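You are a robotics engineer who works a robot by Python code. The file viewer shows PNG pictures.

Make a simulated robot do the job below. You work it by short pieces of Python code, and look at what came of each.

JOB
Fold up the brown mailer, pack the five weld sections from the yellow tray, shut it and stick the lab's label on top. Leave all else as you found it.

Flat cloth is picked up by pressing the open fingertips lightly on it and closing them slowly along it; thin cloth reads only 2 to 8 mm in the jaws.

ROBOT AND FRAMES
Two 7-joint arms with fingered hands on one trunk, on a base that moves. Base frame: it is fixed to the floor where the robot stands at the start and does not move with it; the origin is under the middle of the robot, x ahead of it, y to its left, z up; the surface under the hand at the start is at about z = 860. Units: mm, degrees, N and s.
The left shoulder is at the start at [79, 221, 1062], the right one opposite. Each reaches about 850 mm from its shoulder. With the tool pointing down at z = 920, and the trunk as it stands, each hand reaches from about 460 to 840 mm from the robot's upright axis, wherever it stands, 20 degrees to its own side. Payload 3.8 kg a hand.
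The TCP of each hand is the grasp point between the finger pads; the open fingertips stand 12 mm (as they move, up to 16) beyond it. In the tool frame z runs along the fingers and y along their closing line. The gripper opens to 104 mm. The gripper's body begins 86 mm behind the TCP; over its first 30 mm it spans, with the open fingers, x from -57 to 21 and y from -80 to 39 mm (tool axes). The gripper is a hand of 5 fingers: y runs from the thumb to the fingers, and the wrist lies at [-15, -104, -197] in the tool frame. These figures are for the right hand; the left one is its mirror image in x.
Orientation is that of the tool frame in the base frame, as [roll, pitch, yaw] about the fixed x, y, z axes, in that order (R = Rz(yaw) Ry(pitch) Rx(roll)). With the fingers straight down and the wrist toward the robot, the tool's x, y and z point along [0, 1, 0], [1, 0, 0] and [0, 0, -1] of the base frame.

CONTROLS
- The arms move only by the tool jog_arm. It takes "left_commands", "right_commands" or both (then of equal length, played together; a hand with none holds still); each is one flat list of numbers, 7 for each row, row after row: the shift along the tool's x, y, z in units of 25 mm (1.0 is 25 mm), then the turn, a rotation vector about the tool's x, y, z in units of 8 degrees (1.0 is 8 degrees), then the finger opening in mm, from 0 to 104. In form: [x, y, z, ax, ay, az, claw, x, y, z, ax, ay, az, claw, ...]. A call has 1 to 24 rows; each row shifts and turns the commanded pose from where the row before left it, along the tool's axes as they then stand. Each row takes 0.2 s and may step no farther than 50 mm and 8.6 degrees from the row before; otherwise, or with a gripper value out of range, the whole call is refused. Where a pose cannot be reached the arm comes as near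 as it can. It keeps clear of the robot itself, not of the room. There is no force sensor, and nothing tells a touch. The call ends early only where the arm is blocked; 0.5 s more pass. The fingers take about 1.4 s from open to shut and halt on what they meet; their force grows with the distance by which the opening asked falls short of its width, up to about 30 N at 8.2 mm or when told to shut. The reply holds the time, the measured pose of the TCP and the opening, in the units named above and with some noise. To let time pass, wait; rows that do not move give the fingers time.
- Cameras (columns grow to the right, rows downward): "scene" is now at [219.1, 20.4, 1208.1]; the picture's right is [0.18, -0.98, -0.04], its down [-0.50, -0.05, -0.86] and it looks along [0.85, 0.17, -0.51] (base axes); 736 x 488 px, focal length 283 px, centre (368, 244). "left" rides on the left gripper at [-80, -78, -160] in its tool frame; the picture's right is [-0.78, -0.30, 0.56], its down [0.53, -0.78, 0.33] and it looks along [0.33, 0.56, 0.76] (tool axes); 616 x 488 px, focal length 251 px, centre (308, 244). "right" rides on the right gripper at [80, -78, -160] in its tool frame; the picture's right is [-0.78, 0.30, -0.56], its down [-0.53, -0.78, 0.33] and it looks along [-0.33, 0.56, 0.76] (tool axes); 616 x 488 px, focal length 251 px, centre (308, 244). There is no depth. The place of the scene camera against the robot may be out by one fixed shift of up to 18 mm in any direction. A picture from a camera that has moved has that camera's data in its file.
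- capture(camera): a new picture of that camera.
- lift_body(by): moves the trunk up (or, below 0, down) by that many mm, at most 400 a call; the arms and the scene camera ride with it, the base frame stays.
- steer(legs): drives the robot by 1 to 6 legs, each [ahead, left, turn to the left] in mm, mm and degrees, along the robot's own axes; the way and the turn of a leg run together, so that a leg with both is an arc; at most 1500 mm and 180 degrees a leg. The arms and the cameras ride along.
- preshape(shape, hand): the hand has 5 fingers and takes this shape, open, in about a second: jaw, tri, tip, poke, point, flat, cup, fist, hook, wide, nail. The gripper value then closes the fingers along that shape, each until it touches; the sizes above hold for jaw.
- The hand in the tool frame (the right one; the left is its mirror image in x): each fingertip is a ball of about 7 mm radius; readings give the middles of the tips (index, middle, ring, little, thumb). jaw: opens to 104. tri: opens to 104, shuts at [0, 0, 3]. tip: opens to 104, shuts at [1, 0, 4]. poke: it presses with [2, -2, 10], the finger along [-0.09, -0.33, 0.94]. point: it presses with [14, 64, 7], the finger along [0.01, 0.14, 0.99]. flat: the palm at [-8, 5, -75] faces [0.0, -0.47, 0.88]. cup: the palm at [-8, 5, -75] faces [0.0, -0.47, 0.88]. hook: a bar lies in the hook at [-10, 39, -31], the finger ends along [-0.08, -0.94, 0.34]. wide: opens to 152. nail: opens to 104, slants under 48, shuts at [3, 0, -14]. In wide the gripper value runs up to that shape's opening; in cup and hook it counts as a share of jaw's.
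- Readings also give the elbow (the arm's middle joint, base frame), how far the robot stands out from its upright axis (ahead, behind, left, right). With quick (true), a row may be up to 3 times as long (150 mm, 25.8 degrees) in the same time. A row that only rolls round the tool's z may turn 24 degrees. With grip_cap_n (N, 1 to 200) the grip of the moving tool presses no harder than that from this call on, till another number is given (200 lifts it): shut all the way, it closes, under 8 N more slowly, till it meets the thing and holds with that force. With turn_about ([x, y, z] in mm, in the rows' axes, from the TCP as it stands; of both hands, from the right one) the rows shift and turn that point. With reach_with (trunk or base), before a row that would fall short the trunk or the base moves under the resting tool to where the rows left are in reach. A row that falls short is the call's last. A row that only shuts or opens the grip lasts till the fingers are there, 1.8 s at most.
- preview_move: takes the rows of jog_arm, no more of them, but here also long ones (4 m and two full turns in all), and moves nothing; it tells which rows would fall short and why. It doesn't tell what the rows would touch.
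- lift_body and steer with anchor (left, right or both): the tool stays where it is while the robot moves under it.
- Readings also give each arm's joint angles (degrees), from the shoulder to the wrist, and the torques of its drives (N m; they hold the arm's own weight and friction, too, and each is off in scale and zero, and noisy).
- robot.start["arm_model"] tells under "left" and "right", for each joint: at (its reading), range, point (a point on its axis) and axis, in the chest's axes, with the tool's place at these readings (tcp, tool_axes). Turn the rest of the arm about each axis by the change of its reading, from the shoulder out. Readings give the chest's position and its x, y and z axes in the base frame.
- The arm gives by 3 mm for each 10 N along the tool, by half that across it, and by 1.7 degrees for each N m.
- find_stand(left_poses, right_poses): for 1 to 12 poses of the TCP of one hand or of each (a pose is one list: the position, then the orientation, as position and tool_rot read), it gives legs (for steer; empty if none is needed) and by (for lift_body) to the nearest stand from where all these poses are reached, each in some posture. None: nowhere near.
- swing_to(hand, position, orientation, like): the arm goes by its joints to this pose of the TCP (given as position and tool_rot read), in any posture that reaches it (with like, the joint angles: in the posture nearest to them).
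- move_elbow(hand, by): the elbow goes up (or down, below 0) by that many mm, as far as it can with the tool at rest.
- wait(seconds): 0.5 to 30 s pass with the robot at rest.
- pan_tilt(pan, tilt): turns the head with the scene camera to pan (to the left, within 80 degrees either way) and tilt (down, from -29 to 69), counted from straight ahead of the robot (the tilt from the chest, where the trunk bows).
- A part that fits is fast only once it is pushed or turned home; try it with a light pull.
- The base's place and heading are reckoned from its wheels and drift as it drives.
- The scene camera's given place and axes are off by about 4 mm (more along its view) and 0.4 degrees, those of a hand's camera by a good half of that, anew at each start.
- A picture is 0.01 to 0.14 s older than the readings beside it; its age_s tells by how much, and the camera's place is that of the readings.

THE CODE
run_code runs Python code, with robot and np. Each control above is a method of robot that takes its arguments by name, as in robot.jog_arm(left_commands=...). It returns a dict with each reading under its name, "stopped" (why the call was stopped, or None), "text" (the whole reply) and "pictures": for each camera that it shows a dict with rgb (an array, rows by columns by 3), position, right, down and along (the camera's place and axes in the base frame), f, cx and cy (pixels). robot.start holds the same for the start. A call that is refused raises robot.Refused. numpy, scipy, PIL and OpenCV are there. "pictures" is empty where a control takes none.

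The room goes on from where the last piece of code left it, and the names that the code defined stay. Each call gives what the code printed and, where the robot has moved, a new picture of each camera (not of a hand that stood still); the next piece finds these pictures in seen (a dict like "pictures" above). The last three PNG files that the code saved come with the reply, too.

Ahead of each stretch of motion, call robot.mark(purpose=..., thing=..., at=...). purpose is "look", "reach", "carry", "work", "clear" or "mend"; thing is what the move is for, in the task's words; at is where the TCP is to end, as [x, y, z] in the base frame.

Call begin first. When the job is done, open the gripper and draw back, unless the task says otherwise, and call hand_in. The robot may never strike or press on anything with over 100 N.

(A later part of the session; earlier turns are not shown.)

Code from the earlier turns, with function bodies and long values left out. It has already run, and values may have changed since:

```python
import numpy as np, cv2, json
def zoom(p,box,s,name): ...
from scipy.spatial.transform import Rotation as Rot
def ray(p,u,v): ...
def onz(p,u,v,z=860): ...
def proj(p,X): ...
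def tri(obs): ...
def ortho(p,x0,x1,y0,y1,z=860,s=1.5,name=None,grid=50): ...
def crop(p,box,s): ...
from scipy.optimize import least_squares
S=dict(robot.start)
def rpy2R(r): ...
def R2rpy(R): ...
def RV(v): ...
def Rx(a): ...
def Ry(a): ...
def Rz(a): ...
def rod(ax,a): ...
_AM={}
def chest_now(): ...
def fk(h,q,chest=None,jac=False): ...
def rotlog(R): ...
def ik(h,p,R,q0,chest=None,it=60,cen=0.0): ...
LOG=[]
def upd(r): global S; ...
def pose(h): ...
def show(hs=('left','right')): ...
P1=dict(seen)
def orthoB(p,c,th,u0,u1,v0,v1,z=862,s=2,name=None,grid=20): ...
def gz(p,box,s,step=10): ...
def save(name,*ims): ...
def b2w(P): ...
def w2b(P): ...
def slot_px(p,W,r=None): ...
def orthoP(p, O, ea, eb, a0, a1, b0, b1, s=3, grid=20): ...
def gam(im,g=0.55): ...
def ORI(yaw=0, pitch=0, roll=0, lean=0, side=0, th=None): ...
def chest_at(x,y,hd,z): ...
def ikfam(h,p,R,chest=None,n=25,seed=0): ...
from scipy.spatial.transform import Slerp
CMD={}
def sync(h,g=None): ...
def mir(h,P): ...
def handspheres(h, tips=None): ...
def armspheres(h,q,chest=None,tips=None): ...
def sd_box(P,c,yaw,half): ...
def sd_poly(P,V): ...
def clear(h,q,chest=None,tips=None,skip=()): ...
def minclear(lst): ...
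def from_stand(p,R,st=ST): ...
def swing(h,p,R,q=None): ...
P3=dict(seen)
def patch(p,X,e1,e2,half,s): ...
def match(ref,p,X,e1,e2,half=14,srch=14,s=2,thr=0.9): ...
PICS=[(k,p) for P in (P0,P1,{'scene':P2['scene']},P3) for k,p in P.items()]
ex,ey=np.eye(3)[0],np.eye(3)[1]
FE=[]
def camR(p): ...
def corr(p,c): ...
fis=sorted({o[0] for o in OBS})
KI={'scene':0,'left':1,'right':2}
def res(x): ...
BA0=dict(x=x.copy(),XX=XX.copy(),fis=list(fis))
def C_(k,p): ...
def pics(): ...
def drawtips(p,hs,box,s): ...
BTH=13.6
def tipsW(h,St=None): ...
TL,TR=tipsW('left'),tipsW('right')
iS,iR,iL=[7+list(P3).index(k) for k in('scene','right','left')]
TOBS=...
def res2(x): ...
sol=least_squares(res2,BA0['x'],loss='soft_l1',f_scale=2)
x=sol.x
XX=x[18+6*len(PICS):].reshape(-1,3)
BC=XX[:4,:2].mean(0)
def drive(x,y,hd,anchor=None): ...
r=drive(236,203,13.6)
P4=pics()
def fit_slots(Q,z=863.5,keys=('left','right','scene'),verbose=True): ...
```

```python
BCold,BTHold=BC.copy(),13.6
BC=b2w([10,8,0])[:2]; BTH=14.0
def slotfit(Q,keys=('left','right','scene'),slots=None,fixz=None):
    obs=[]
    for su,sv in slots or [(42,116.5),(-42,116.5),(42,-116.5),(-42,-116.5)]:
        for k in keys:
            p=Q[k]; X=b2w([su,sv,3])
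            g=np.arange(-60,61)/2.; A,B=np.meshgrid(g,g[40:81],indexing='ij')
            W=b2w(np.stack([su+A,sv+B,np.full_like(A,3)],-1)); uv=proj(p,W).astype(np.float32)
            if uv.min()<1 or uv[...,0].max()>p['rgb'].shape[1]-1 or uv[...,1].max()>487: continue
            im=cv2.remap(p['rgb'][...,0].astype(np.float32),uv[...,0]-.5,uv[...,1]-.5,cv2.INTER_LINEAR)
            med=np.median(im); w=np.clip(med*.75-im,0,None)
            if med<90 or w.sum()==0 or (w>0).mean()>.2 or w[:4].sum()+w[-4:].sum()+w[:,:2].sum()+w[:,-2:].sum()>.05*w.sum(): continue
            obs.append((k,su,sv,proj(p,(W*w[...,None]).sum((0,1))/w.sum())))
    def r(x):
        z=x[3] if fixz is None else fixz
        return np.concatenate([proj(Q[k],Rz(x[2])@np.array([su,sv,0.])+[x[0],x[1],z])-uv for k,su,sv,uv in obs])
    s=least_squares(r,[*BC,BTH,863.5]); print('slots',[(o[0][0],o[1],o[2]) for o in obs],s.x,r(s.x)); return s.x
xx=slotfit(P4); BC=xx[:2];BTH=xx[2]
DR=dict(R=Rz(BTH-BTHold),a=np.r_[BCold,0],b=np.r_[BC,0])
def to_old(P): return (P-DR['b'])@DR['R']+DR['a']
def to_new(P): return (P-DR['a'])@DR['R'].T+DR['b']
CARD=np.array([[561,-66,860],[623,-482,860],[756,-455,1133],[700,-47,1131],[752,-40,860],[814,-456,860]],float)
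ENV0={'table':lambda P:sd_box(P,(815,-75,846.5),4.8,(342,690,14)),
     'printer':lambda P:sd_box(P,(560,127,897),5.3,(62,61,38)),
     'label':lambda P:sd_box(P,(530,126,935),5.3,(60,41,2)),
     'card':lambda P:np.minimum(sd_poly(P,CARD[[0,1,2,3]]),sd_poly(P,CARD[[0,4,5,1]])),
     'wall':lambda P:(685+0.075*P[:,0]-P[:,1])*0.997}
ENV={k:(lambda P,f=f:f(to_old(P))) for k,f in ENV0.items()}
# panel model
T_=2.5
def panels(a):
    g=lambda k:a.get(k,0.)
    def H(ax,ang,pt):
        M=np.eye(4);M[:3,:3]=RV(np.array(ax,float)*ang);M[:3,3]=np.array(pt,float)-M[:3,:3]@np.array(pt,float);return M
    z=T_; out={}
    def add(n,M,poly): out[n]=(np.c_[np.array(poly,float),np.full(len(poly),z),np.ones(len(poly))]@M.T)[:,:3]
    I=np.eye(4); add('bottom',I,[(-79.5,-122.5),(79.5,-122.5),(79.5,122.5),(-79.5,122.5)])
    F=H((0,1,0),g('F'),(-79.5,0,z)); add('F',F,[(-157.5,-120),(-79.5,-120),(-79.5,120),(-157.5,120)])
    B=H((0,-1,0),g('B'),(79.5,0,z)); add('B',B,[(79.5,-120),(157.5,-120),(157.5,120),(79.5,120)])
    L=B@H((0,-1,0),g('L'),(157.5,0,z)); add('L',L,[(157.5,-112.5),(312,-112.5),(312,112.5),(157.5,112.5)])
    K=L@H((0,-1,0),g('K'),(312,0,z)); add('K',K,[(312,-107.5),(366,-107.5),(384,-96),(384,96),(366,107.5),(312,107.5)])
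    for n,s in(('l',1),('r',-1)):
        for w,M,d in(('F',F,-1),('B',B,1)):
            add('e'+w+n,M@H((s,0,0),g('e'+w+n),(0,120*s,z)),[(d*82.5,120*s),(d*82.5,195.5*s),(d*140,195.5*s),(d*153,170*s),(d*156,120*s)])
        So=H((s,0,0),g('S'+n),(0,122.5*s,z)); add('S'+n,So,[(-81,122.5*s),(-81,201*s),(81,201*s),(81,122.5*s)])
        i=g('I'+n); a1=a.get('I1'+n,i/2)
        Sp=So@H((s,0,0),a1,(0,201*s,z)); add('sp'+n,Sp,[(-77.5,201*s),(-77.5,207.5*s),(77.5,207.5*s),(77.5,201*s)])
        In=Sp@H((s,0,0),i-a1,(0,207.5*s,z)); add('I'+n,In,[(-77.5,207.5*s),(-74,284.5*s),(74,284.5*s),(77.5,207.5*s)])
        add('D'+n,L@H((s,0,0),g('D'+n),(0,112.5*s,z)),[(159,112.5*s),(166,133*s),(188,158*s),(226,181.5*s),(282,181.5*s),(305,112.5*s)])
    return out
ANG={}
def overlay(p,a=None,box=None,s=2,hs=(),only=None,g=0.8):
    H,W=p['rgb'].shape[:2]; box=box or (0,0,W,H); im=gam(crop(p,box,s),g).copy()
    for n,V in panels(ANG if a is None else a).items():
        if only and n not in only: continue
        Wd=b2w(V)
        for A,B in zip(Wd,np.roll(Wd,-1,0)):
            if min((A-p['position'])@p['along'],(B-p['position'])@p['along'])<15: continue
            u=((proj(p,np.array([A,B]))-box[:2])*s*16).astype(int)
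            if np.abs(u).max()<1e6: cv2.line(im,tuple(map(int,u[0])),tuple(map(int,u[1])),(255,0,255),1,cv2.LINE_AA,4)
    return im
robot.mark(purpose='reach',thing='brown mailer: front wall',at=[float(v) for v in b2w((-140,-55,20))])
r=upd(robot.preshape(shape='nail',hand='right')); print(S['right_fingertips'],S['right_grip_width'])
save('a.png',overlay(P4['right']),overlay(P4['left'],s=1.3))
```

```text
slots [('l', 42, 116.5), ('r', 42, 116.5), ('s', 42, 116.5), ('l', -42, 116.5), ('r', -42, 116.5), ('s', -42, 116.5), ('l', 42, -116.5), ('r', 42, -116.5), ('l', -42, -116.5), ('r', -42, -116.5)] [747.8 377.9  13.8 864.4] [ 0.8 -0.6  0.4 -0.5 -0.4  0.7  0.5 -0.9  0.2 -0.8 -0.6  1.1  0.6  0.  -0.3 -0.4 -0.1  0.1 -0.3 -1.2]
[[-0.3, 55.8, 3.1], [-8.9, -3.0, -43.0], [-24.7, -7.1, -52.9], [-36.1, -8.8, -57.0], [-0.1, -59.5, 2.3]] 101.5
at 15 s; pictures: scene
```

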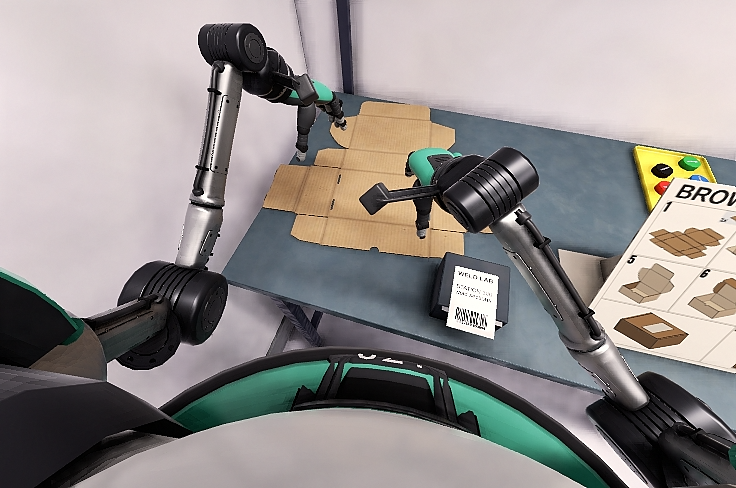

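```python
from scipy.interpolate import PchipInterpolator
def traj(h,wps,v=35.,w=7.,n=None,ease=True,start=None):
    """wps: list of (p,R,g) in the base frame -> list of poses, one per row, along a smooth curve"""
    K=[start or CMD[h]]+[(np.array(p,float),R,g) for p,R,g in wps]
    K2=[K[0]]
    for p,R,g in K[1:]: K2.append((p,K2[-1][1] if R is None else R,K2[-1][2] if g is None else g))
    K=K2
    d=[max(np.linalg.norm(b[0]-a[0])/v,np.degrees(np.linalg.norm(rotlog(a[1].T@b[1])))/w,abs(b[2]-a[2])/16,1e-3) for a,b in zip(K,K[1:])]
    t=np.r_[0,np.cumsum(d)]
    fp=PchipInterpolator(t,np.array([k[0] for k in K])) if len(K)>2 else (lambda s:K[0][0]+(K[1][0]-K[0][0])*s/t[1])
    fr=Slerp(t,Rot.from_matrix([k[1] for k in K]))
    N=n or max(1,int(np.ceil(t[-1]+(1 if ease and t[-1]>2 else 0))))
    while True:
        wt=np.ones(N)
        if ease and N>2: wt[0]=wt[-1]=.5
        ss=np.cumsum(wt)/wt.sum()*t[-1]; ss[-1]=t[-1]; ss=np.clip(ss,0,t[-1])
        out=[(np.array(fp(s)),fr(s).as_matrix(),float(np.interp(s,t,[k[2] for k in K]))) for s in ss]
        A=[K[0]]+out
        if all(np.linalg.norm(b[0]-a[0])<49 and np.degrees(np.linalg.norm(rotlog(a[1].T@b[1])))<8.5 for a,b in zip(A,A[1:])): return out
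        N+=1
def rows(start,P):
    out=[];p,R,_=start
    for q,Q,g in P:
        out+=list(R.T@(q-p)/25)+list(np.degrees(rotlog(R.T@Q))/8)+[g]; p,R=q,Q
    return [float(x) for x in out]
def simq(h,P,q=None):
    q=np.array(S[h+'_joint angles']) if q is None else q; out=[]
    for p,R,g in P:
        q,e,a,pts=ik(h,p,R,q); out.append((q,e,a,pts))
    return out
def pad(L,Rr):
    n=max(len(L or []),len(Rr or []))
    f=lambda P:None if not P else P+[P[-1]]*(n-len(P))
    return f(L),f(Rr),n
def check(left=None,right=None,tips={},box=None,ang=None,pv=True):
    left,right,n=pad(left,right); SP={}
    for h,P in(('left',left),('right',right)):
        if P:
            sq=simq(h,P); qs=np.array([s[0] for s in sq]); rg=_AM[h]['rng']
            mg=np.minimum(qs-rg[:,0],rg[:,1]-qs).min(0)
            print(h,len(P),'rows; ikerr %.1f'%max(s[1] for s in sq),'margin',mg.round(),'q end',qs[-1].round(),'elbow',sq[-1][3][3].round())
            print('   ',minclear([clear(h,s[0],tips=tips.get(h)) for s in sq]))
            SP[h]=[armspheres(h,s[0],tips=tips.get(h)) for s in sq]
        else: SP[h]=[armspheres(h,np.array(S[h+'_joint angles']),tips=tips.get(h))]*n
    best=(1e9,)
    for i in range(n):
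        (A,ra,na),(B,rb,nb)=SP['left'][i],SP['right'][i]
        D=np.linalg.norm(A[:,None]-B[None],axis=2)-ra[:,None]-rb[None]; j,k=np.unravel_index(D.argmin(),D.shape)
        if D[j,k]<best[0]: best=(round(D[j,k]),na[j],nb[k],i)
    print('    arms apart',best)
    if box:
        for h,P in(('left',left),('right',right)):
            if not P and box!='both': continue
            o={}
            for i in range(n):
                A,ra,na=SP[h][i]; a=ANG if ang is None else (ang(i) if callable(ang) else ang)
                for nm,V in panels(a).items():
                    d=sd_poly(w2b(A),V)-ra; j=d.argmin()
                    if d[j]<18 and(nm not in o or d[j]<o[nm][0]): o[nm]=(round(d[j]),na[j],i)
            print('    box',h,o)
    if pv:
        kw={}
        for h,P in(('left',left),('right',right)):
            if P:
                if len(P)>24: P=[P[int(round(i))] for i in np.linspace(0,len(P)-1,24)]
                kw[h+'_commands']=rows(CMD[h],P)
        print('    preview:',robot.preview_move(**kw)['text'][:400].replace('\n',' | '))
def run(left=None,right=None,quiet=False,**opt):
    left,right,n=pad(left,right); nc=int(np.ceil(n/24)); cuts=np.linspace(0,n,nc+1).round().astype(int)
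    for a,b in zip(cuts,cuts[1:]):
        kw=dict(opt)
        for h,P in(('left',left),('right',right)):
            if P: kw[h+'_commands']=rows(CMD[h],P[a:b])
        r=upd(robot.jog_arm(**kw))
        for h,P in(('left',left),('right',right)):
            if P: CMD[h]=P[b-1]
        if r['stopped']:
            print('STOPPED',r['stopped'],r['text'][:600])
            for h,P in(('left',left),('right',right)):
                if P: sync(h)
            break
    if not quiet: rep()
    return r
def rep():
    for h in('left','right'):
        p,R=pose(h); c=CMD[h]
        print(h[0].upper(),'box',w2b(p),'err',(p-c[0])@Rz(BTH),'rot',np.degrees(rotlog(R@c[1].T))@Rz(BTH),'g',S[h+'_grip_width'],'q',np.round(S[h+'_joint angles']),'elb',np.round(S[h+'_elbow']))
        T=w2b(tipsW(h)); print('    tips',' '.join(str(t) for t in T))
    print('t',S['t'],'chest',S['chest position'])
def mark(purpose,thing,at): robot.mark(purpose=purpose,thing=thing,at=[float(v) for v in at])
ZT=861.5
Lp=traj('left',[(b2w((15,70,60)),ORI(-35),50),(b2w((15,62,22)),ORI(-35),50)])
Rp=traj('right',[(b2w((-150,-55,25)),ORI(12,10),34)],n=len(Lp))
check(Lp,Rp)
save('a.png',overlay(P4['right']),overlay(P4['left'],s=1.3))
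```

```text
left 6 rows; ikerr 0.0 margin [ 91.  27. 134.  44. 138.  26. 147.] q end [ 25.   4. -13.  79.  24. -67. -25.] elbow [ 329.  477. 1044.]
    {'table': (12, 'f1', 5), 'printer': (202, 'cam', 5), 'label': (223, 'cam', 5), 'card': (415, 'cam', 5), 'wall': (154, 'upper', 0)}
right 6 rows; ikerr 0.0 margin [ 70.  44. 100.  12. 150.  29. 128.] q end [  4.  22. -47. 117. -14. -66.  44.] elbow [ 358.  -80. 1023.]
    {'table': (6, 'thumb', 5), 'printer': (39, 'f3', 5), 'label': (54, 'palm', 5), 'card': (170, 'upper', 0), 'wall': (390, 'cam', 5)}
    arms apart (93, 'cam', 'palm', 5)
    preview: every row is in reach | left fingertips at the last pose, as now bent (base frame): [[800.0, 415.0, 881.0], [807.0, 431.0, 880.0], [814.0, 446.0, 884.0], [817.0, 462.0, 903.0], [693.0, 463.0, 882.0]] | right fingertips at the last pose, as now bent (base frame): [[666.0, 314.0, 893.0], [610.0, 277.0, 928.0], [611.0, 259.0, 937.0], [615.0, 249.0, 940.0], [564.0, 264.0, 873.0]]
at 15 s; pictures: scene
```

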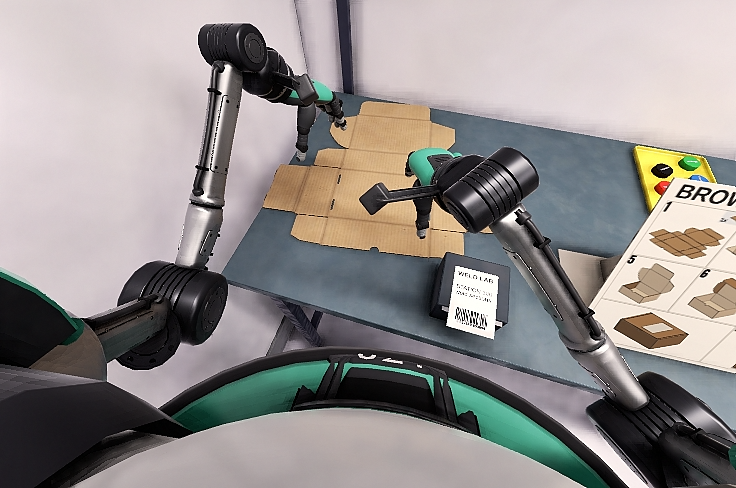

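```python
Lp=traj('left',[(b2w((15,70,70)),ORI(-35),50),(b2w((15,62,22)),ORI(-35),50)],v=30)
Lp+=traj('left',[(b2w((15,62,10)),None,None)],n=2,start=Lp[-1])
Rp=traj('right',[(b2w((-150,-55,20)),ORI(12,10),34)],n=len(Lp))
mark('reach','brown mailer: hold the bottom, nail to the front wall',Rp[-1][0])
r=run(Lp,Rp); print(S['right_fingertips'],S['left_fingertips'],S['left_joint torques'])
```

```text
L box [15.6 61.1 12.6] err [ 0.6 -0.9  2.6] rot [ 0.1 -0.3  0.1] g 49.8 q [ 27.  12. -22.  78.  31. -63. -18.] elb [ 327.  509. 1052.]
    tips [37.9 38.9  8.4] [48.5 52.   9.3] [58.3 64.1 13.4] [67.8 76.1 25. ] [-12.   80.5   9. ]
R box [-150.4  -54.3   18.8] err [-0.4  0.7 -1.2] rot [-0.4  0.   0.2] g 33.8 q [  4.  21. -47. 116. -14. -65.  44.] elb [ 356.  -78. 1022.]
    tips [-132.2  -48.7   37.2] [-160.2  -65.7   65.2] [-161.1  -81.3   73. ] [-161.   -93.3   78.3] [-175.2  -56.6   29.4]
t 17.1 chest [209.6, 201.5, 1299.9]
[[1.5, 21.8, -14.9], [-9.4, -3.9, -47.7], [-24.5, -6.7, -56.0], [-36.3, -8.2, -61.6], [3.0, -22.6, -14.7]] [[-5.5, 31.0, 4.3], [11.3, 32.2, 3.5], [26.9, 33.3, -0.5], [42.2, 34.3, -12.1], [0.1, -33.7, 3.5]] [10.57, -0.82, 1.16, 4.81, 0.07, 0.35, 0.02]
at 17 s; pictures: scene, right, left
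```

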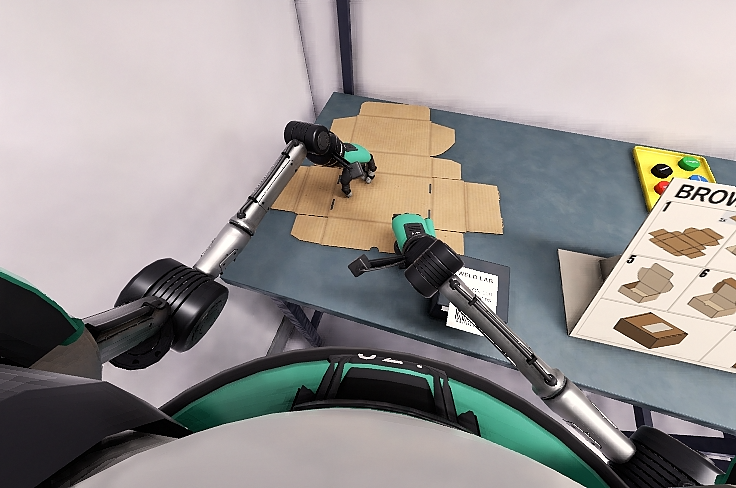

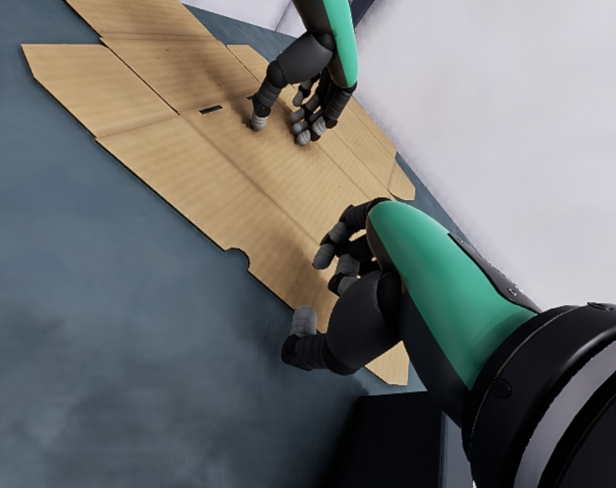

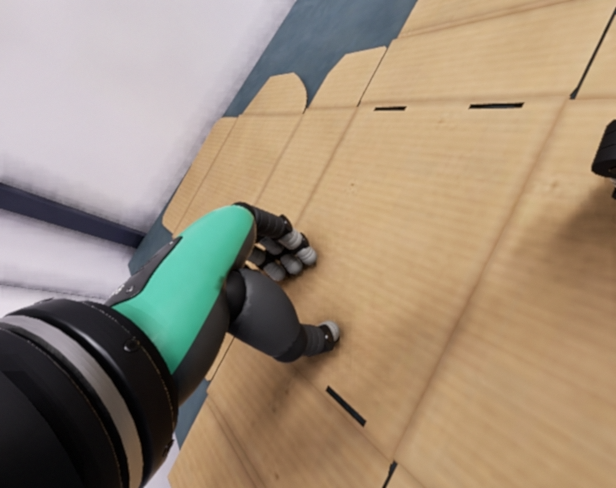

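```python
Q=pics(); p,R=pose('right')
a=gam(orthoP(Q['right'],p+R[:,0]*3,R[:,1],R[:,2],-70,60,-90,20,s=6,grid=10),.6)
b=drawtips(Q['right'],['right'],(260,190,380,390),4)
save('z1.png',a,b)
save('z2.png',overlay(Q['right']),overlay(Q['left'],s=1.3))
```

```text
at 17 s; pictures: z1.png
```

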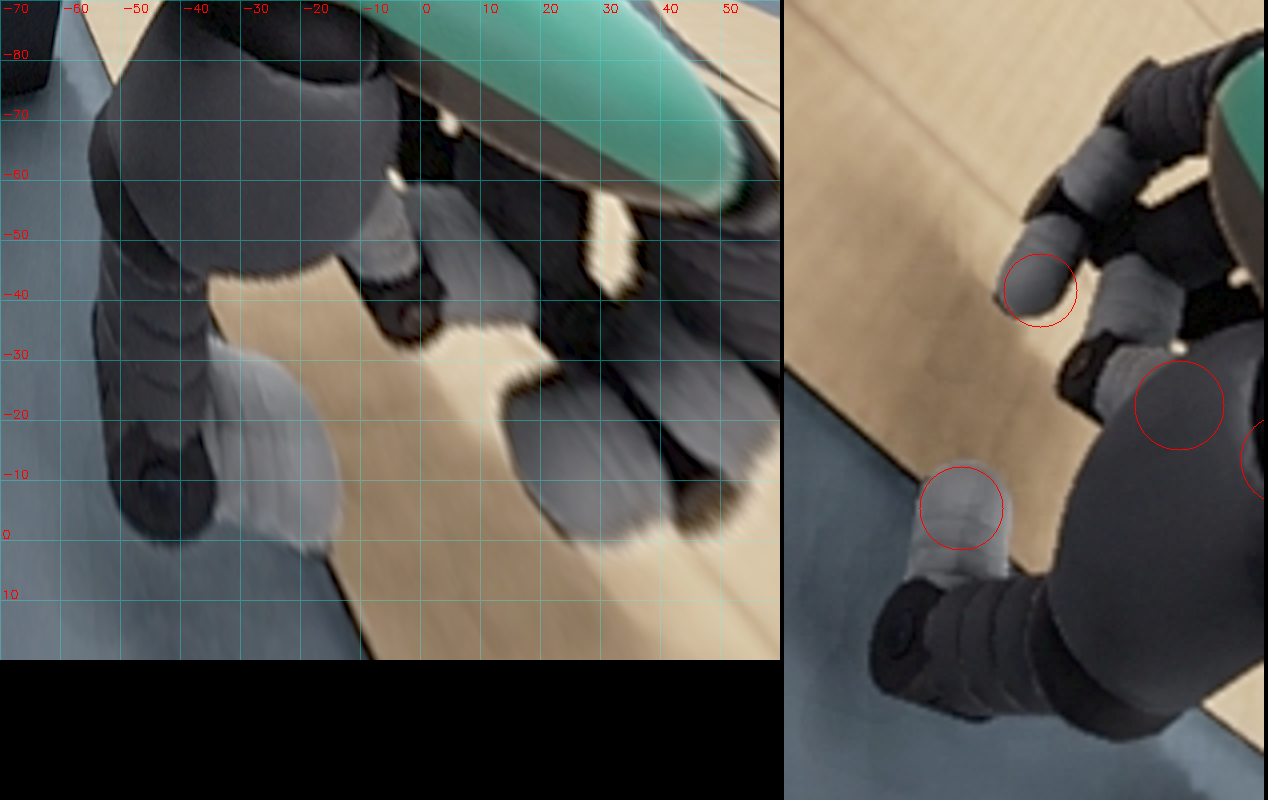

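```python
xx=slotfit(Q,keys=('left','right'))
TH34=np.array([3.0,-22.6,-14.7]); IX34=np.array([1.5,21.8,-14.9])
def at(X,R,tip,g=None): return (b2w(X)-R@np.asarray(tip,float),R,g)
Rf=ORI(8,14)
P=traj('right',[at((-171,-56,14),Rf,TH34),at((-169,-56,9),Rf,TH34)],v=10)
P+=traj('right',[at((-164,-56,9),Rf,TH34)],n=2,start=P[-1])
mark('reach','brown mailer: front wall',P[-1][0])
r=run(right=P); print(S['right_fingertips'],S['right_joint torques'])
Q={k:C_(k,robot.capture(camera=k)['pictures'][k]) for k in('right','scene')}
save('z1.png',overlay(Q['right'],box=(200,200,420,420),s=5))
```

```text
slots [('l', -42, 116.5), ('r', -42, 116.5), ('l', 42, -116.5), ('l', -42, -116.5)] [749.2 377.8  13.9 864.7] [ 1.1  0.   2.1 -1.3 -0.6  0.5  0.5  0.9]
L box [15.1 61.4 15.1] err [ 0.1 -0.6  5.1] rot [ 0.1 -0.2  0.2] g 49.8 q [ 27.  12. -22.  78.  31. -63. -18.] elb [ 327.  509. 1052.]
    tips [39.1 37.5 10.7] [48.  52.3 11.7] [57.8 64.4 15.8] [67.3 76.4 27.4] [-12.1  80.8  11.2]
R box [-138.6  -54.2   -0.4] err [-0.3  1.2 -0.6] rot [-0.   0.  -0.1] g 34.1 q [  2.  19. -47. 111. -23. -60.  50.] elb [ 344.  -72. 1017.]
    tips [-118.9  -50.2   19.1] [-152.   -64.4   44. ] [-155.3  -80.7   50.9] [-155.9  -94.7   58. ] [-166.2  -56.9    7.7]
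t 18.8 chest [209.6, 201.4, 1299.9]
[[1.3, 24.2, -14.1], [-8.2, -3.5, -46.6], [-23.9, -7.2, -54.7], [-37.7, -7.9, -62.2], [1.1, -24.9, -14.6]] [6.03, 0.37, 1.72, 6.65, -0.6, 0.54, 0.09]
at 19 s; pictures: scene, right, z1.png
```

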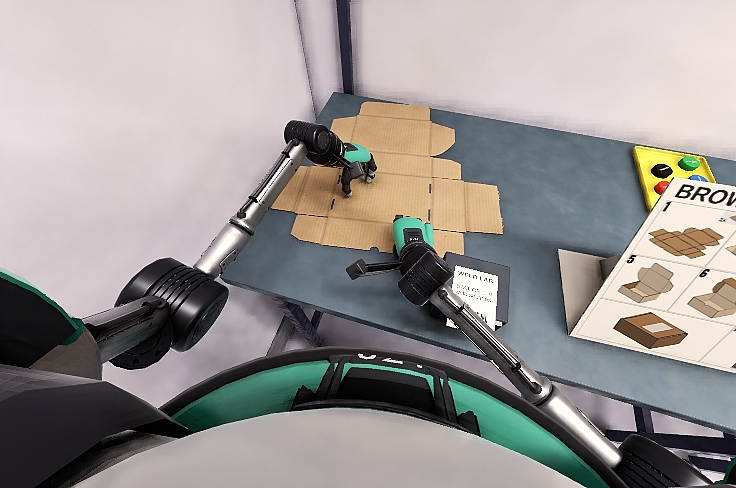

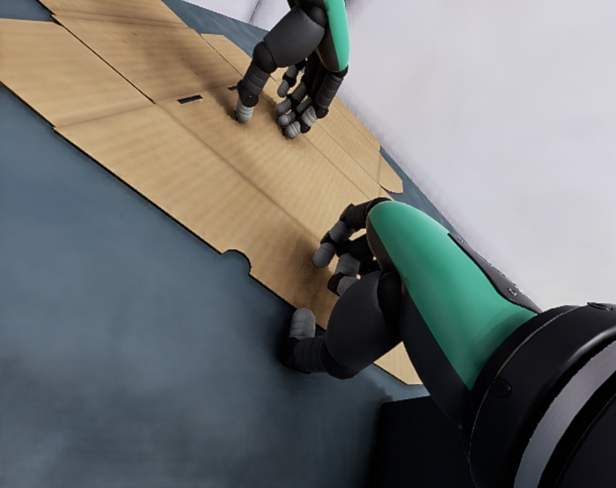

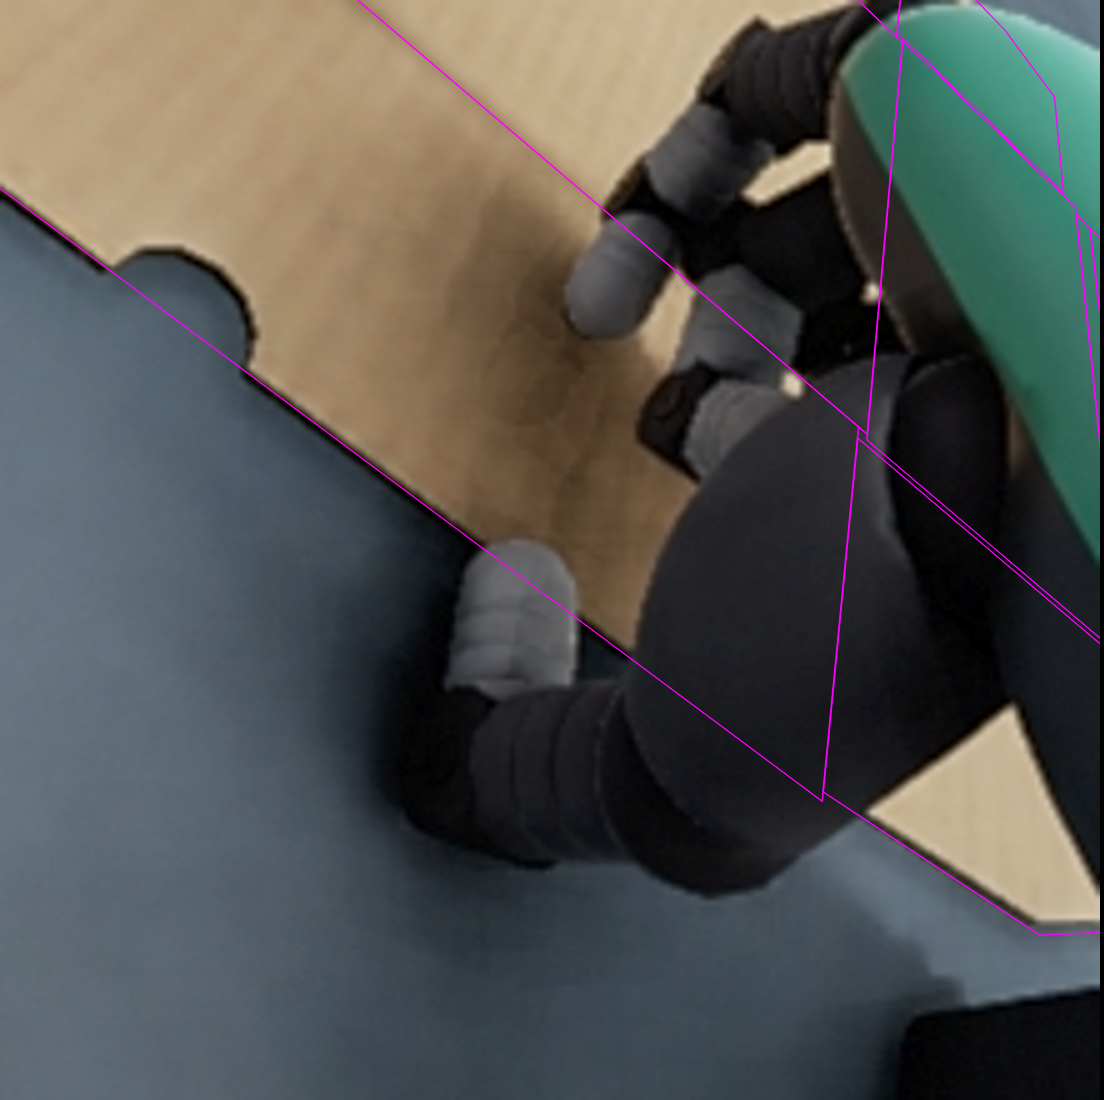

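```python
np.set_printoptions(precision=2)
for St in LOG[-4:]:
    for h in('left','right'):
        ch=(np.array(St['chest position']),np.array(St['chest axes']).T)
        print(St['t'],h,St[h+'_position'],fk(h,St[h+'_joint angles'],ch)[0],St[h+'_joint angles'],St[h+'_joint torques'])
print(r['text'])
np.set_printoptions(precision=1)
save('z1.png',gam(crop(Q['right'],(215,60,335,150),8),.7))
```

```text
13.8 left [703.7, 494.0, 1030.0] [ 703.17  492.62 1030.67] [27.0, 10.0, -5.9, 102.9, 26.5, -91.8, -15.8] [13.17, 0.06, 1.28, 6.23, 0.1, 0.8, 0.03]
13.8 right [624.1, 277.4, 1030.8] [ 623.23  276.49 1029.65] [15.2, 20.4, -40.3, 132.7, 1.0, -88.4, 33.3] [7.99, 0.69, 2.63, 5.48, -0.53, 0.79, 0.13]
14.7 left [705.4, 494.4, 1029.1] [ 703.02  494.28 1031.55] [27.0, 10.0, -5.9, 102.9, 26.5, -91.8, -15.8] [13.25, 0.45, 1.44, 6.4, 0.23, 0.79, 0.06]
14.7 right [625.5, 278.2, 1029.2] [ 623.27  277.59 1030.55] [15.2, 20.5, -40.3, 132.7, 1.0, -88.4, 33.3] [8.56, 0.27, 2.59, 5.37, -0.45, 0.61, 0.1]
17.1 left [748.3, 441.0, 874.1] [748.96 440.57 876.08] [26.9, 12.0, -22.4, 78.5, 30.7, -62.6, -18.0] [10.57, -0.82, 1.16, 4.81, 0.07, 0.35, 0.02]
17.1 right [614.7, 289.3, 880.3] [614.68 288.67 879.57] [3.9, 21.4, -46.8, 115.6, -14.3, -65.3, 43.7] [6.49, 0.22, 2.03, 6.79, -0.49, 0.5, 0.08]
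18.8 left [747.8, 441.1, 876.6] [748.51 440.39 876.23] [27.0, 12.0, -22.5, 78.5, 30.6, -62.9, -17.9] [11.2, -1.14, 0.87, 4.11, 0.06, 0.31, 0.04]
18.8 right [626.1, 292.2, 861.1] [626.88 290.73 861.76] [1.9, 19.3, -46.8, 110.9, -23.4, -60.3, 50.3] [6.03, 0.37, 1.72, 6.65, -0.6, 0.54, 0.09]
t: 18.8
left_position: [747.8, 441.1, 876.6]
left_tool_rot: [179.9, -0.2, 69.0]
left_grip_width: 49.8
left_shape: jaw
left_fingertips: [[-5.9, 33.3, 4.4], [11.3, 32.2, 3.5], [26.9, 33.3, -0.5], [42.2, 34.3, -12.1], [0.4, -33.4, 3.8]]
left_joint angles: [27.0, 12.0, -22.5, 78.5, 30.6, -62.9, -17.9]
left_joint torques: [11.2, -1.14, 0.87, 4.11, 0.06, 0.31, 0.04]
left_elbow: [327.3, 509.3, 1051.6]
right_position: [626.1, 292.2, 861.1]
right_tool_rot: [166.0, 0.0, 111.7]
right_grip_width: 34.1
right_shape: nail
right_fingertips: [[1.3, 24.2, -14.1], [-8.2, -3.5, -46.6], [-23.9, -7.2, -54.7], [-37.7, -7.9, -62.2], [1.1, -24.9, -14.6]]
right_joint angles: [1.9, 19.3, -46.8, 110.9, -23.4, -60.3, 50.3]
right_joint torques: [6.03, 0.37, 1.72, 6.65, -0.6, 0.54, 0.09]
right_elbow: [344.4, -71.8, 1016.7]
right joints allow a turn about the tool's z of: [40.0, -260.0]
trunk travel left (down, up): [-370.0, 86.0]
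robot x, y, heading: [232.1, 208.9, 14.1]
stands out: [628.0, 390.0, 339.0, 365.0]
chest position: [209.6, 201.4, 1299.9]
chest axes: [[0.9696, 0.2437, -0.0205], [-0.2437, 0.9698, 0.0], [0.0199, 0.005, 0.9998]]
head pan, tilt: [8.1, 57.9]
at 19 s; pictures: z1.png
```

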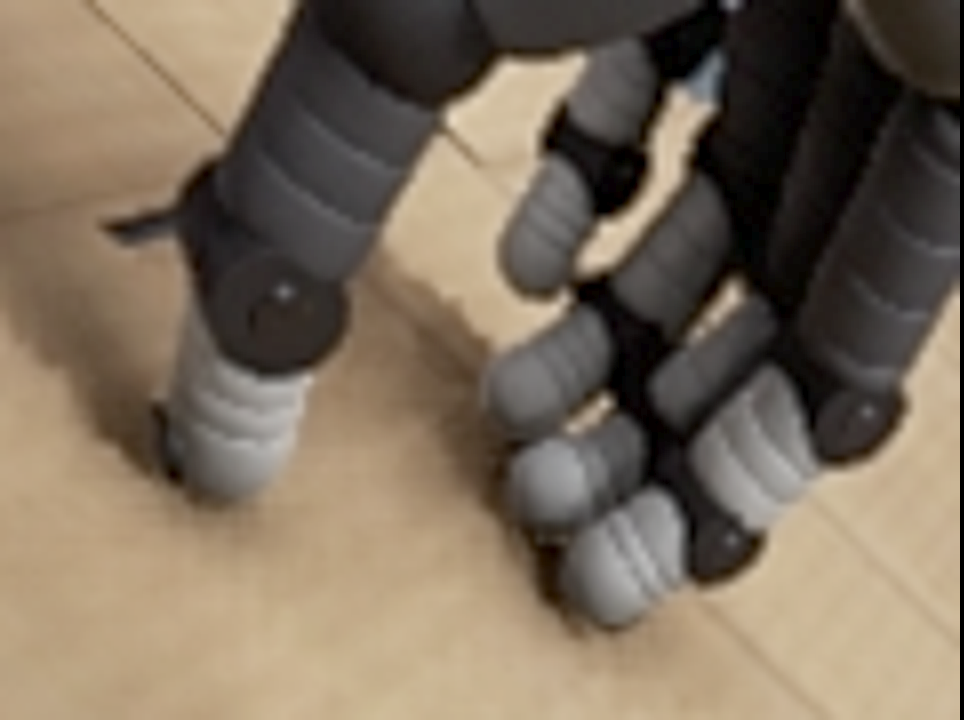

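```python
def look(n=4,cams=('scene','left','right')):
    acc={k:[] for k in cams}; RS=[]
    for i in range(n):
        for k in cams:
            r=robot.capture(camera=k); acc[k].append(r['pictures'][k]); RS.append(r)
    Q={}
    for k in cams:
        p=dict(acc[k][0]); p['rgb']=np.mean([a['rgb'] for a in acc[k]],0).round().astype(np.uint8)
        p['position']=np.mean([a['position'] for a in acc[k]],0)
        M=Rot.from_matrix([camR(a) for a in acc[k]]).mean().as_matrix(); p['right'],p['down'],p['along']=M.T
        Q[k]=C_(k,p)
    return Q,RS
Q,RS=look()
print(RS[0].keys()); print(RS[0]['text'][:300])
for r_ in RS: print(r_.get('t'),r_.get('right_position'),r_.get('left_position'),list(r_['pictures'].values())[0]['position'])
```

```text
dict_keys(['stopped', 'text', 'taken', 'pictures'])
taken
None None None [ 313.9  239.6 1401.2]
None None None [ 646.6  394.6 1035.1]
None None None [491.6 323.1 996.4]
None None None [ 313.9  239.6 1401.2]
None None None [ 646.6  394.6 1035.1]
None None None [491.6 323.1 996.4]
None None None [ 313.9  239.6 1401.2]
None None None [ 646.6  394.6 1035.1]
None None None [491.6 323.1 996.4]
None None None [ 313.9  239.6 1401.2]
None None None [ 646.6  394.6 1035.1]
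None None None [491.6 323.1 996.4]
at 19 s; pictures: none, as the robot has not moved
```

```python
def look(cams=('scene','left','right')):
    return {k:C_(k,robot.capture(camera=k)['pictures'][k]) for k in cams}
def rep(hs=('left','right')):
    for h in hs:
        p,R=pose(h); c=CMD[h]; pf=fk(h,S[h+'_joint angles'])[0]; pm=(p+pf)/2
        print(h[0].upper(),'box',w2b(pm),'err',(p-c[0])@Rz(BTH),(pf-c[0])@Rz(BTH),'rot',np.degrees(rotlog(R@c[1].T))@Rz(BTH),'g',S[h+'_grip_width'],'q',np.round(S[h+'_joint angles']),'elb',np.round(S[h+'_elbow']))
        T=w2b(tipsW(h)-p+pm); print('    tips',' '.join(str(t) for t in T),'tq',S[h+'_joint torques'])
    print('t',S['t'],'chest',S['chest position'])
TH34=np.array([2.0,-23.8,-14.6]); IX34=np.array([1.4,23,-14.5])
P=traj('right',[at((-165,-56,6.3),Rf,TH34)],n=1)
P+=traj('right',[at((-157.5,-56,6.3),Rf,TH34)],n=3,start=P[-1])
mark('work','brown mailer: nail under the front wall',P[-1][0])
r=run(right=P); print(S['right_fingertips'])
Q=look()
save('z1.png',overlay(Q['right'],box=(200,200,420,420),s=5))
```

```text
L box [14.6 61.7 13.1] err [ 0.8 -0.4  3. ] [-1.6 -0.2  3.2] rot [ 0.1 -0.4  0.2] g 49.7 q [ 27.  12. -22.  78.  31. -62. -18.] elb [ 326.  508. 1052.]
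    tips [37.4 38.7  9.3] [47.4 51.3  9.2] [57.3 64.8 13.9] [66.7 76.7 25.6] [-10.8  79.8  10.2] tq [11.34, -0.68, 1.56, 5.16, 0.17, 0.22, 0.02]
R box [-133.8  -53.6   -1.5] err [-1.3  0.5  0.7] [-4.5  0.7  0.6] rot [-0.   0.2  0. ] g 34.2 q [  3.  19. -47. 110. -22. -60.  50.] elb [ 350.  -70. 1016.]
    tips [-114.   -49.5   18. ] [-147.   -63.8   43. ] [-150.3  -80.1   49.9] [-150.8  -94.1   57.1] [-162.8  -54.8    6.5] tq [6.95, 0.06, 2.38, 5.28, -0.84, 0.57, 0.07]
t 20.1 chest [207.0, 201.5, 1299.7]
[[1.3, 24.2, -14.1], [-8.2, -3.5, -46.6], [-23.9, -7.2, -54.7], [-37.7, -7.9, -62.2], [2.9, -26.2, -14.6]]
at 20 s; pictures: scene, right, z1.png
```

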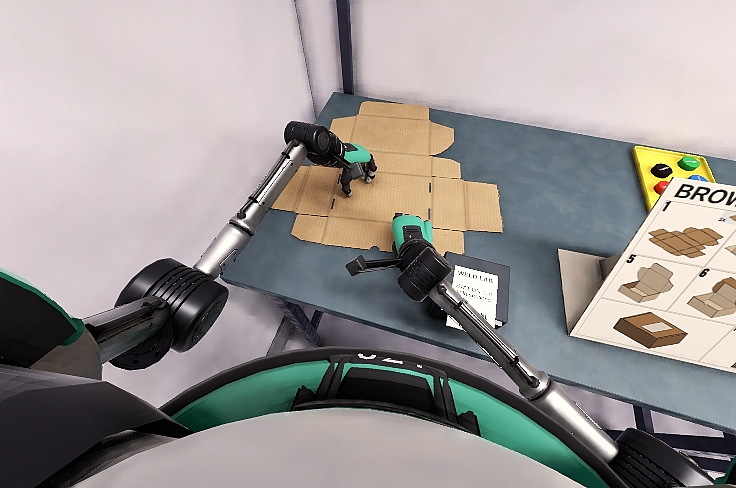

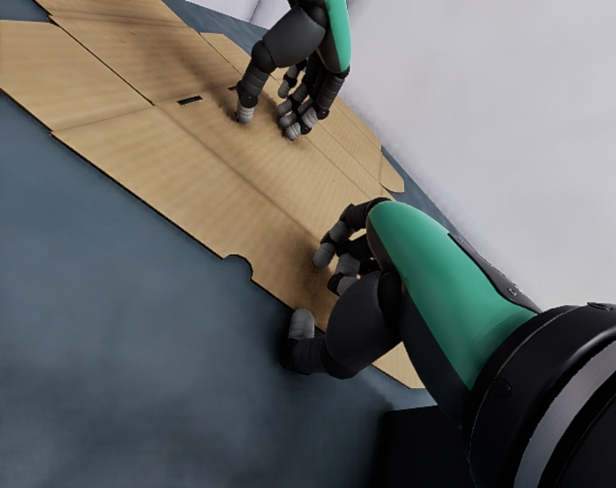

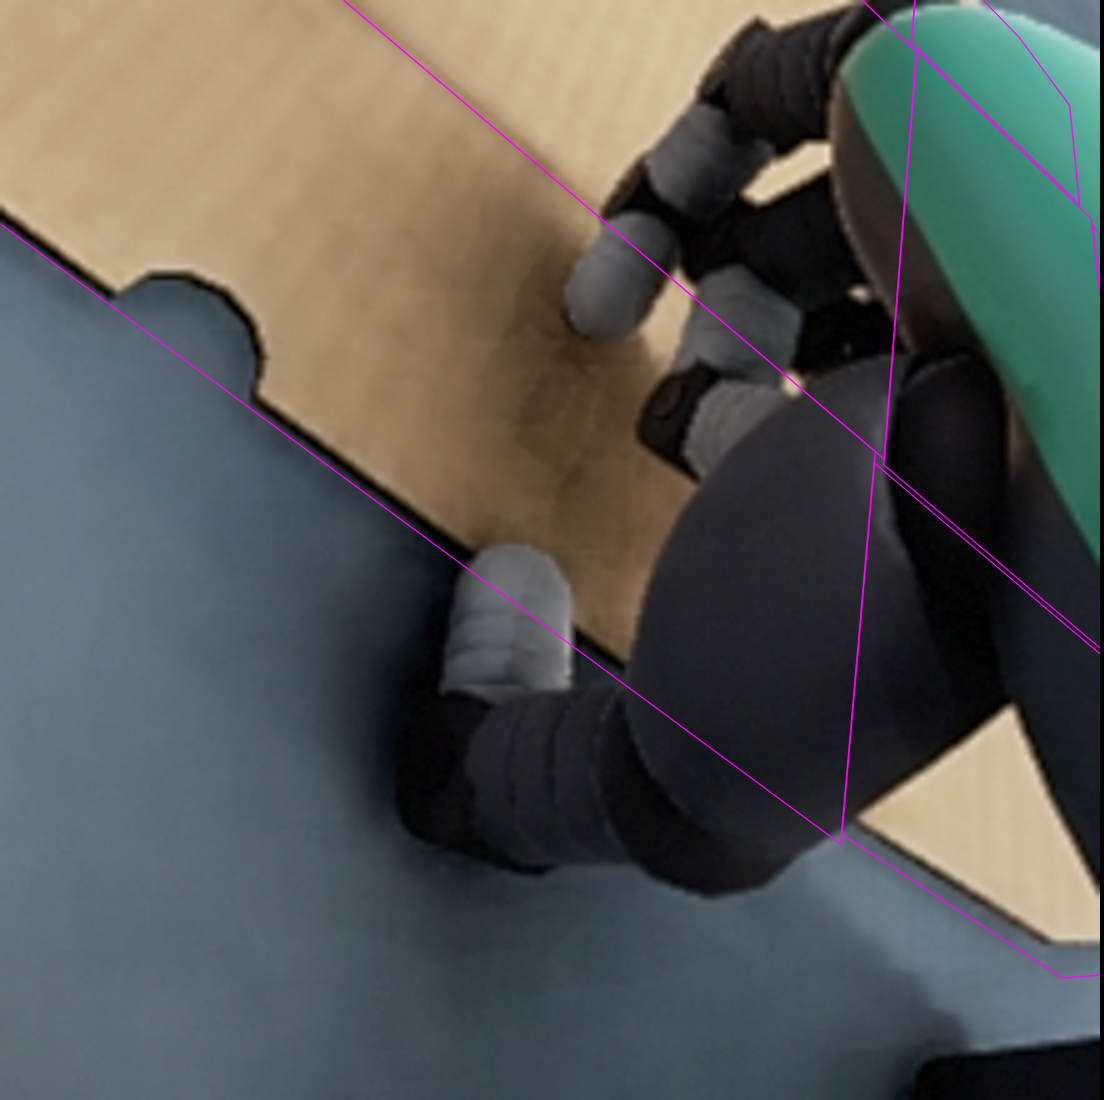

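```python
Lp=traj('left',[(b2w((15,62,7)),None,None)],n=1)
P=[CMD['right']]
for a in (5,9,14,20):
    P.append(at((-77-80*np.cos(np.radians(a)),-56,2.5+80*np.sin(np.radians(a))),Rf,TH34,34))
mark('work','brown mailer: raise the front wall',P[-1][0])
r=run(Lp,P); print(S['right_fingertips'])
Q=look()
save('z1.png',overlay(Q['right'],box=(200,200,420,420),s=5))
```

```text
L box [14.8 60.9 12.5] err [ 0.9 -0.6  4.8] [-1.3 -1.6  6.1] rot [-0.2 -0.2  0. ] g 50.3 q [ 27.  12. -22.  78.  31. -63. -18.] elb [ 327.  514. 1052.]
    tips [37.5 37.8  8.7] [47.2 51.8  8.8] [57.5 63.8 13.1] [67.1 75.8 24.7] [-12.5  80.    9.8] tq [7.89, 0.77, 1.08, 2.38, -0.23, -0.09, -0.1]
R box [-126.6  -55.    21.5] err [-0.4 -0.8  0.3] [-1.6 -0.7 -0.3] rot [-0.   0.1  0. ] g 34.0 q [  5.  19. -46. 112. -20. -63.  48.] elb [ 358.  -66. 1020.]
    tips [-106.8  -50.9   41. ] [-139.9  -65.2   65.9] [-143.2  -81.5   72.8] [-143.7  -95.5   79.9] [-154.1  -57.    29.9] tq [6.76, 0.11, 1.88, 6.78, -0.7, 0.61, 0.15]
t 22.3 chest [207.4, 201.5, 1299.7]
[[1.3, 24.2, -14.1], [-8.2, -3.5, -46.6], [-23.9, -7.2, -54.7], [-37.7, -7.9, -62.2], [1.9, -24.7, -14.8]]
at 22 s; pictures: scene, right, z1.png
```

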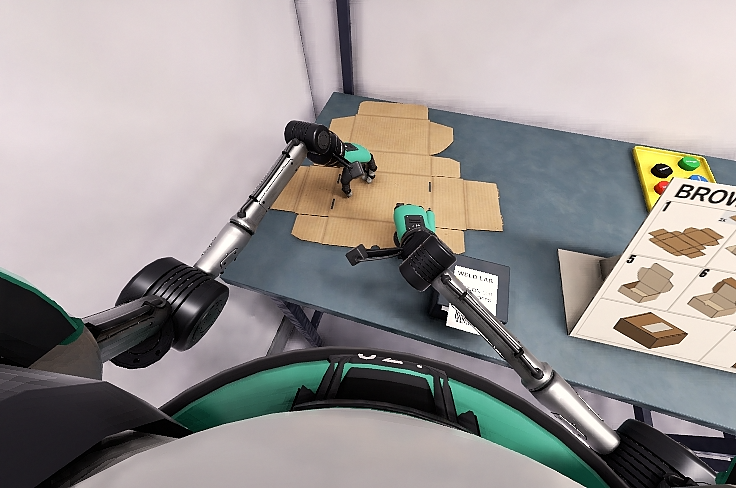

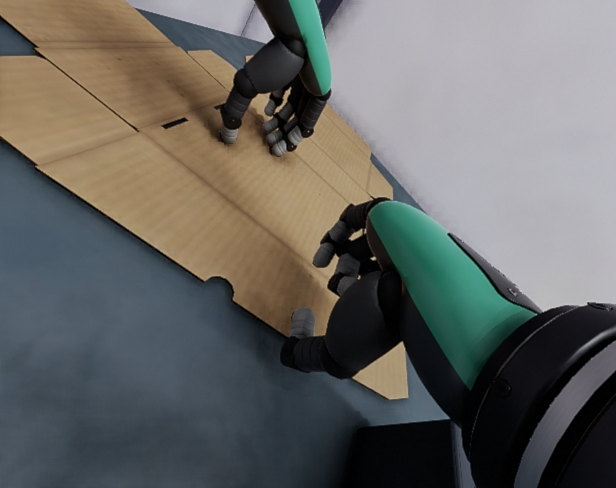

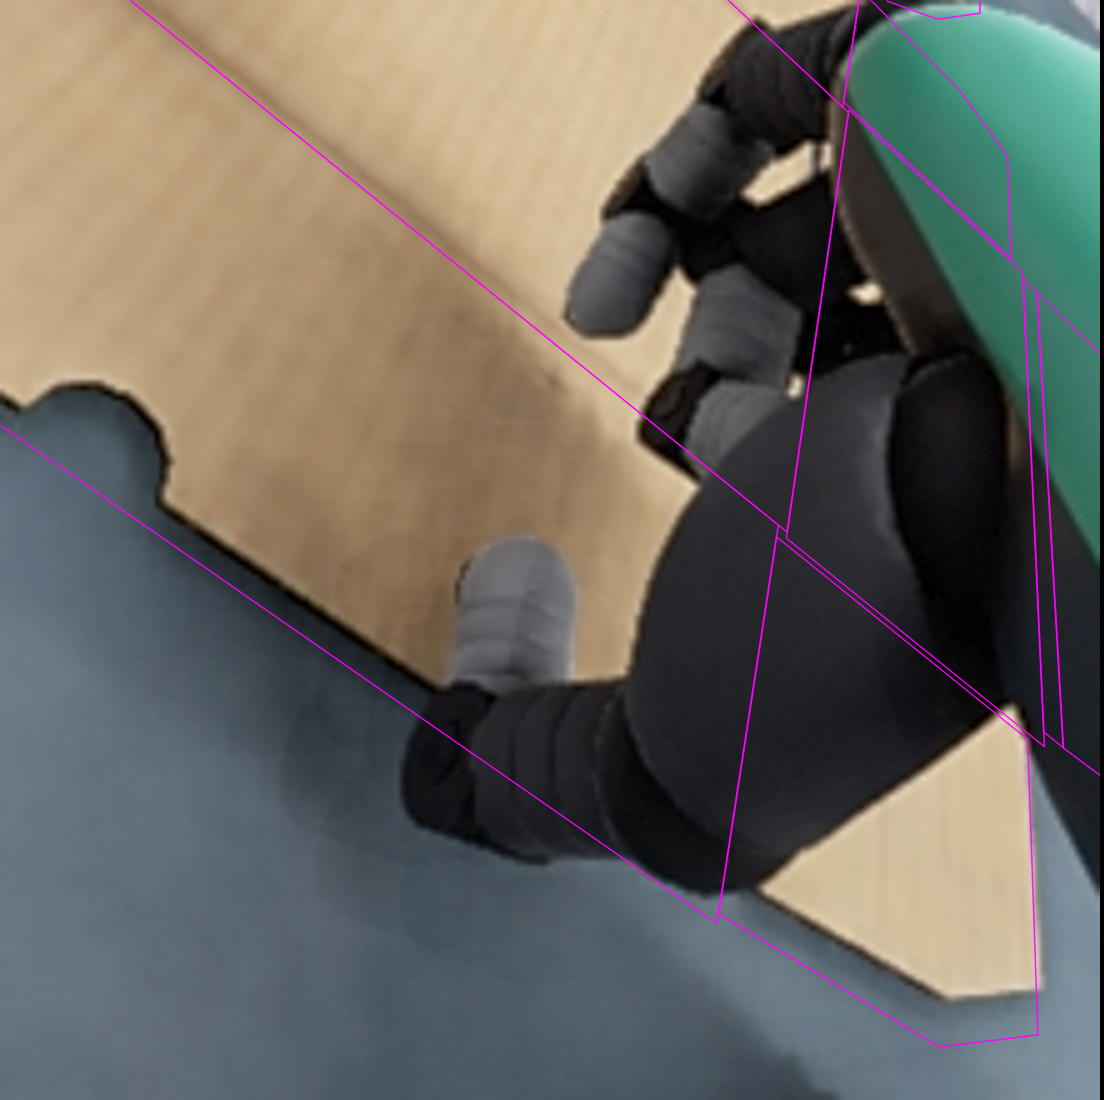

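```python
Q=look()
xx=slotfit(Q,keys=('left','right','scene'),fixz=864.4)
BC=xx[:2];BTH=xx[2]
p=Q['right']; print('cam',w2b(p['position']))
# profile across the front edge, mapped on the vertical plane u=-157
for v0,v1 in((15,45),(60,100)):
    zs=np.arange(-8,12,.25); vs=np.linspace(v0,v1,60)
    W=b2w(np.stack([np.full((len(zs),60),-157.),np.tile(vs,(len(zs),1)),np.tile(zs[:,None],(1,60))],-1))
    uv=proj(p,W).astype(np.float32); im=cv2.remap(p['rgb'].astype(np.float32),uv[...,0]-.5,uv[...,1]-.5,cv2.INTER_LINEAR).mean(1)
    print([(z,int(c[0]),int(c[2])) for z,c in zip(zs[::2].tolist(),im[::2])])
save('z1.png',gam(crop(p,(190,265,250,315),14),.6),gam(crop(Q['left'],(540,90,616,220),6),.6))
save('z2.png',overlay(Q['right'],s=1.5),overlay(Q['left'],s=1.5))
```

```text
slots [('l', -42, 116.5), ('r', -42, 116.5), ('s', -42, 116.5), ('l', 42, -116.5), ('s', 42, -116.5)] [752.  378.5  14.7 863.5] [ 0.4  0.9  2.5 -0.9 -0.1  1.   0.   0.8 -0.2  0.8]
cam [-250.3   15.1  156.5]
[(-8.0, 57, 79), (-7.5, 55, 76), (-7.0, 53, 74), (-6.5, 51, 71), (-6.0, 49, 69), (-5.5, 48, 67), (-5.0, 46, 65), (-4.5, 45, 63), (-4.0, 44, 62), (-3.5, 44, 60), (-3.0, 44, 59), (-2.5, 43, 57), (-2.0, 41, 52), (-1.5, 35, 43), (-1.0, 25, 28), (-0.5, 17, 13), (0.0, 18, 7), (0.5, 36, 16), (1.0, 70, 39), (1.5, 111, 71), (2.0, 151, 102), (2.5, 178, 123), (3.0, 189, 129), (3.5, 189, 127), (4.0, 186, 123), (4.5, 184, 120), (5.0, 182, 119), (5.5, 181, 119), (6.0, 181, 119), (6.5, 181, 119), (7.0, 180, 120), (7.5, 180, 119), (8.0, 180, 119), (8.5, 180, 119), (9.0, 180, 118), (9.5, 180, 118), (10.0, 180, 117), (10.5, 179, 116), (11.0, 179, 116), (11.5, 179, 116)]
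[(-8.0, 60, 81), (-7.5, 57, 78), (-7.0, 55, 75), (-6.5, 52, 72), (-6.0, 50, 68), (-5.5, 47, 66), (-5.0, 46, 63), (-4.5, 44, 62), (-4.0, 43, 60), (-3.5, 43, 59), (-3.0, 42, 57), (-2.5, 41, 53), (-2.0, 37, 46), (-1.5, 29, 33), (-1.0, 19, 18), (-0.5, 16, 8), (0.0, 28, 10), (0.5, 58, 30), (1.0, 100, 62), (1.5, 144, 98), (2.0, 177, 124), (2.5, 192, 135), (3.0, 194, 133), (3.5, 191, 129), (4.0, 189, 125), (4.5, 188, 124), (5.0, 187, 124), (5.5, 187, 123), (6.0, 187, 123), (6.5, 187, 122), (7.0, 187, 122), (7.5, 187, 121), (8.0, 186, 121), (8.5, 186, 120), (9.0, 186, 120), (9.5, 186, 120), (10.0, 186, 120), (10.5, 185, 119), (11.0, 185, 119), (11.5, 185, 118)]
at 22 s; pictures: z1.png, z2.png
```

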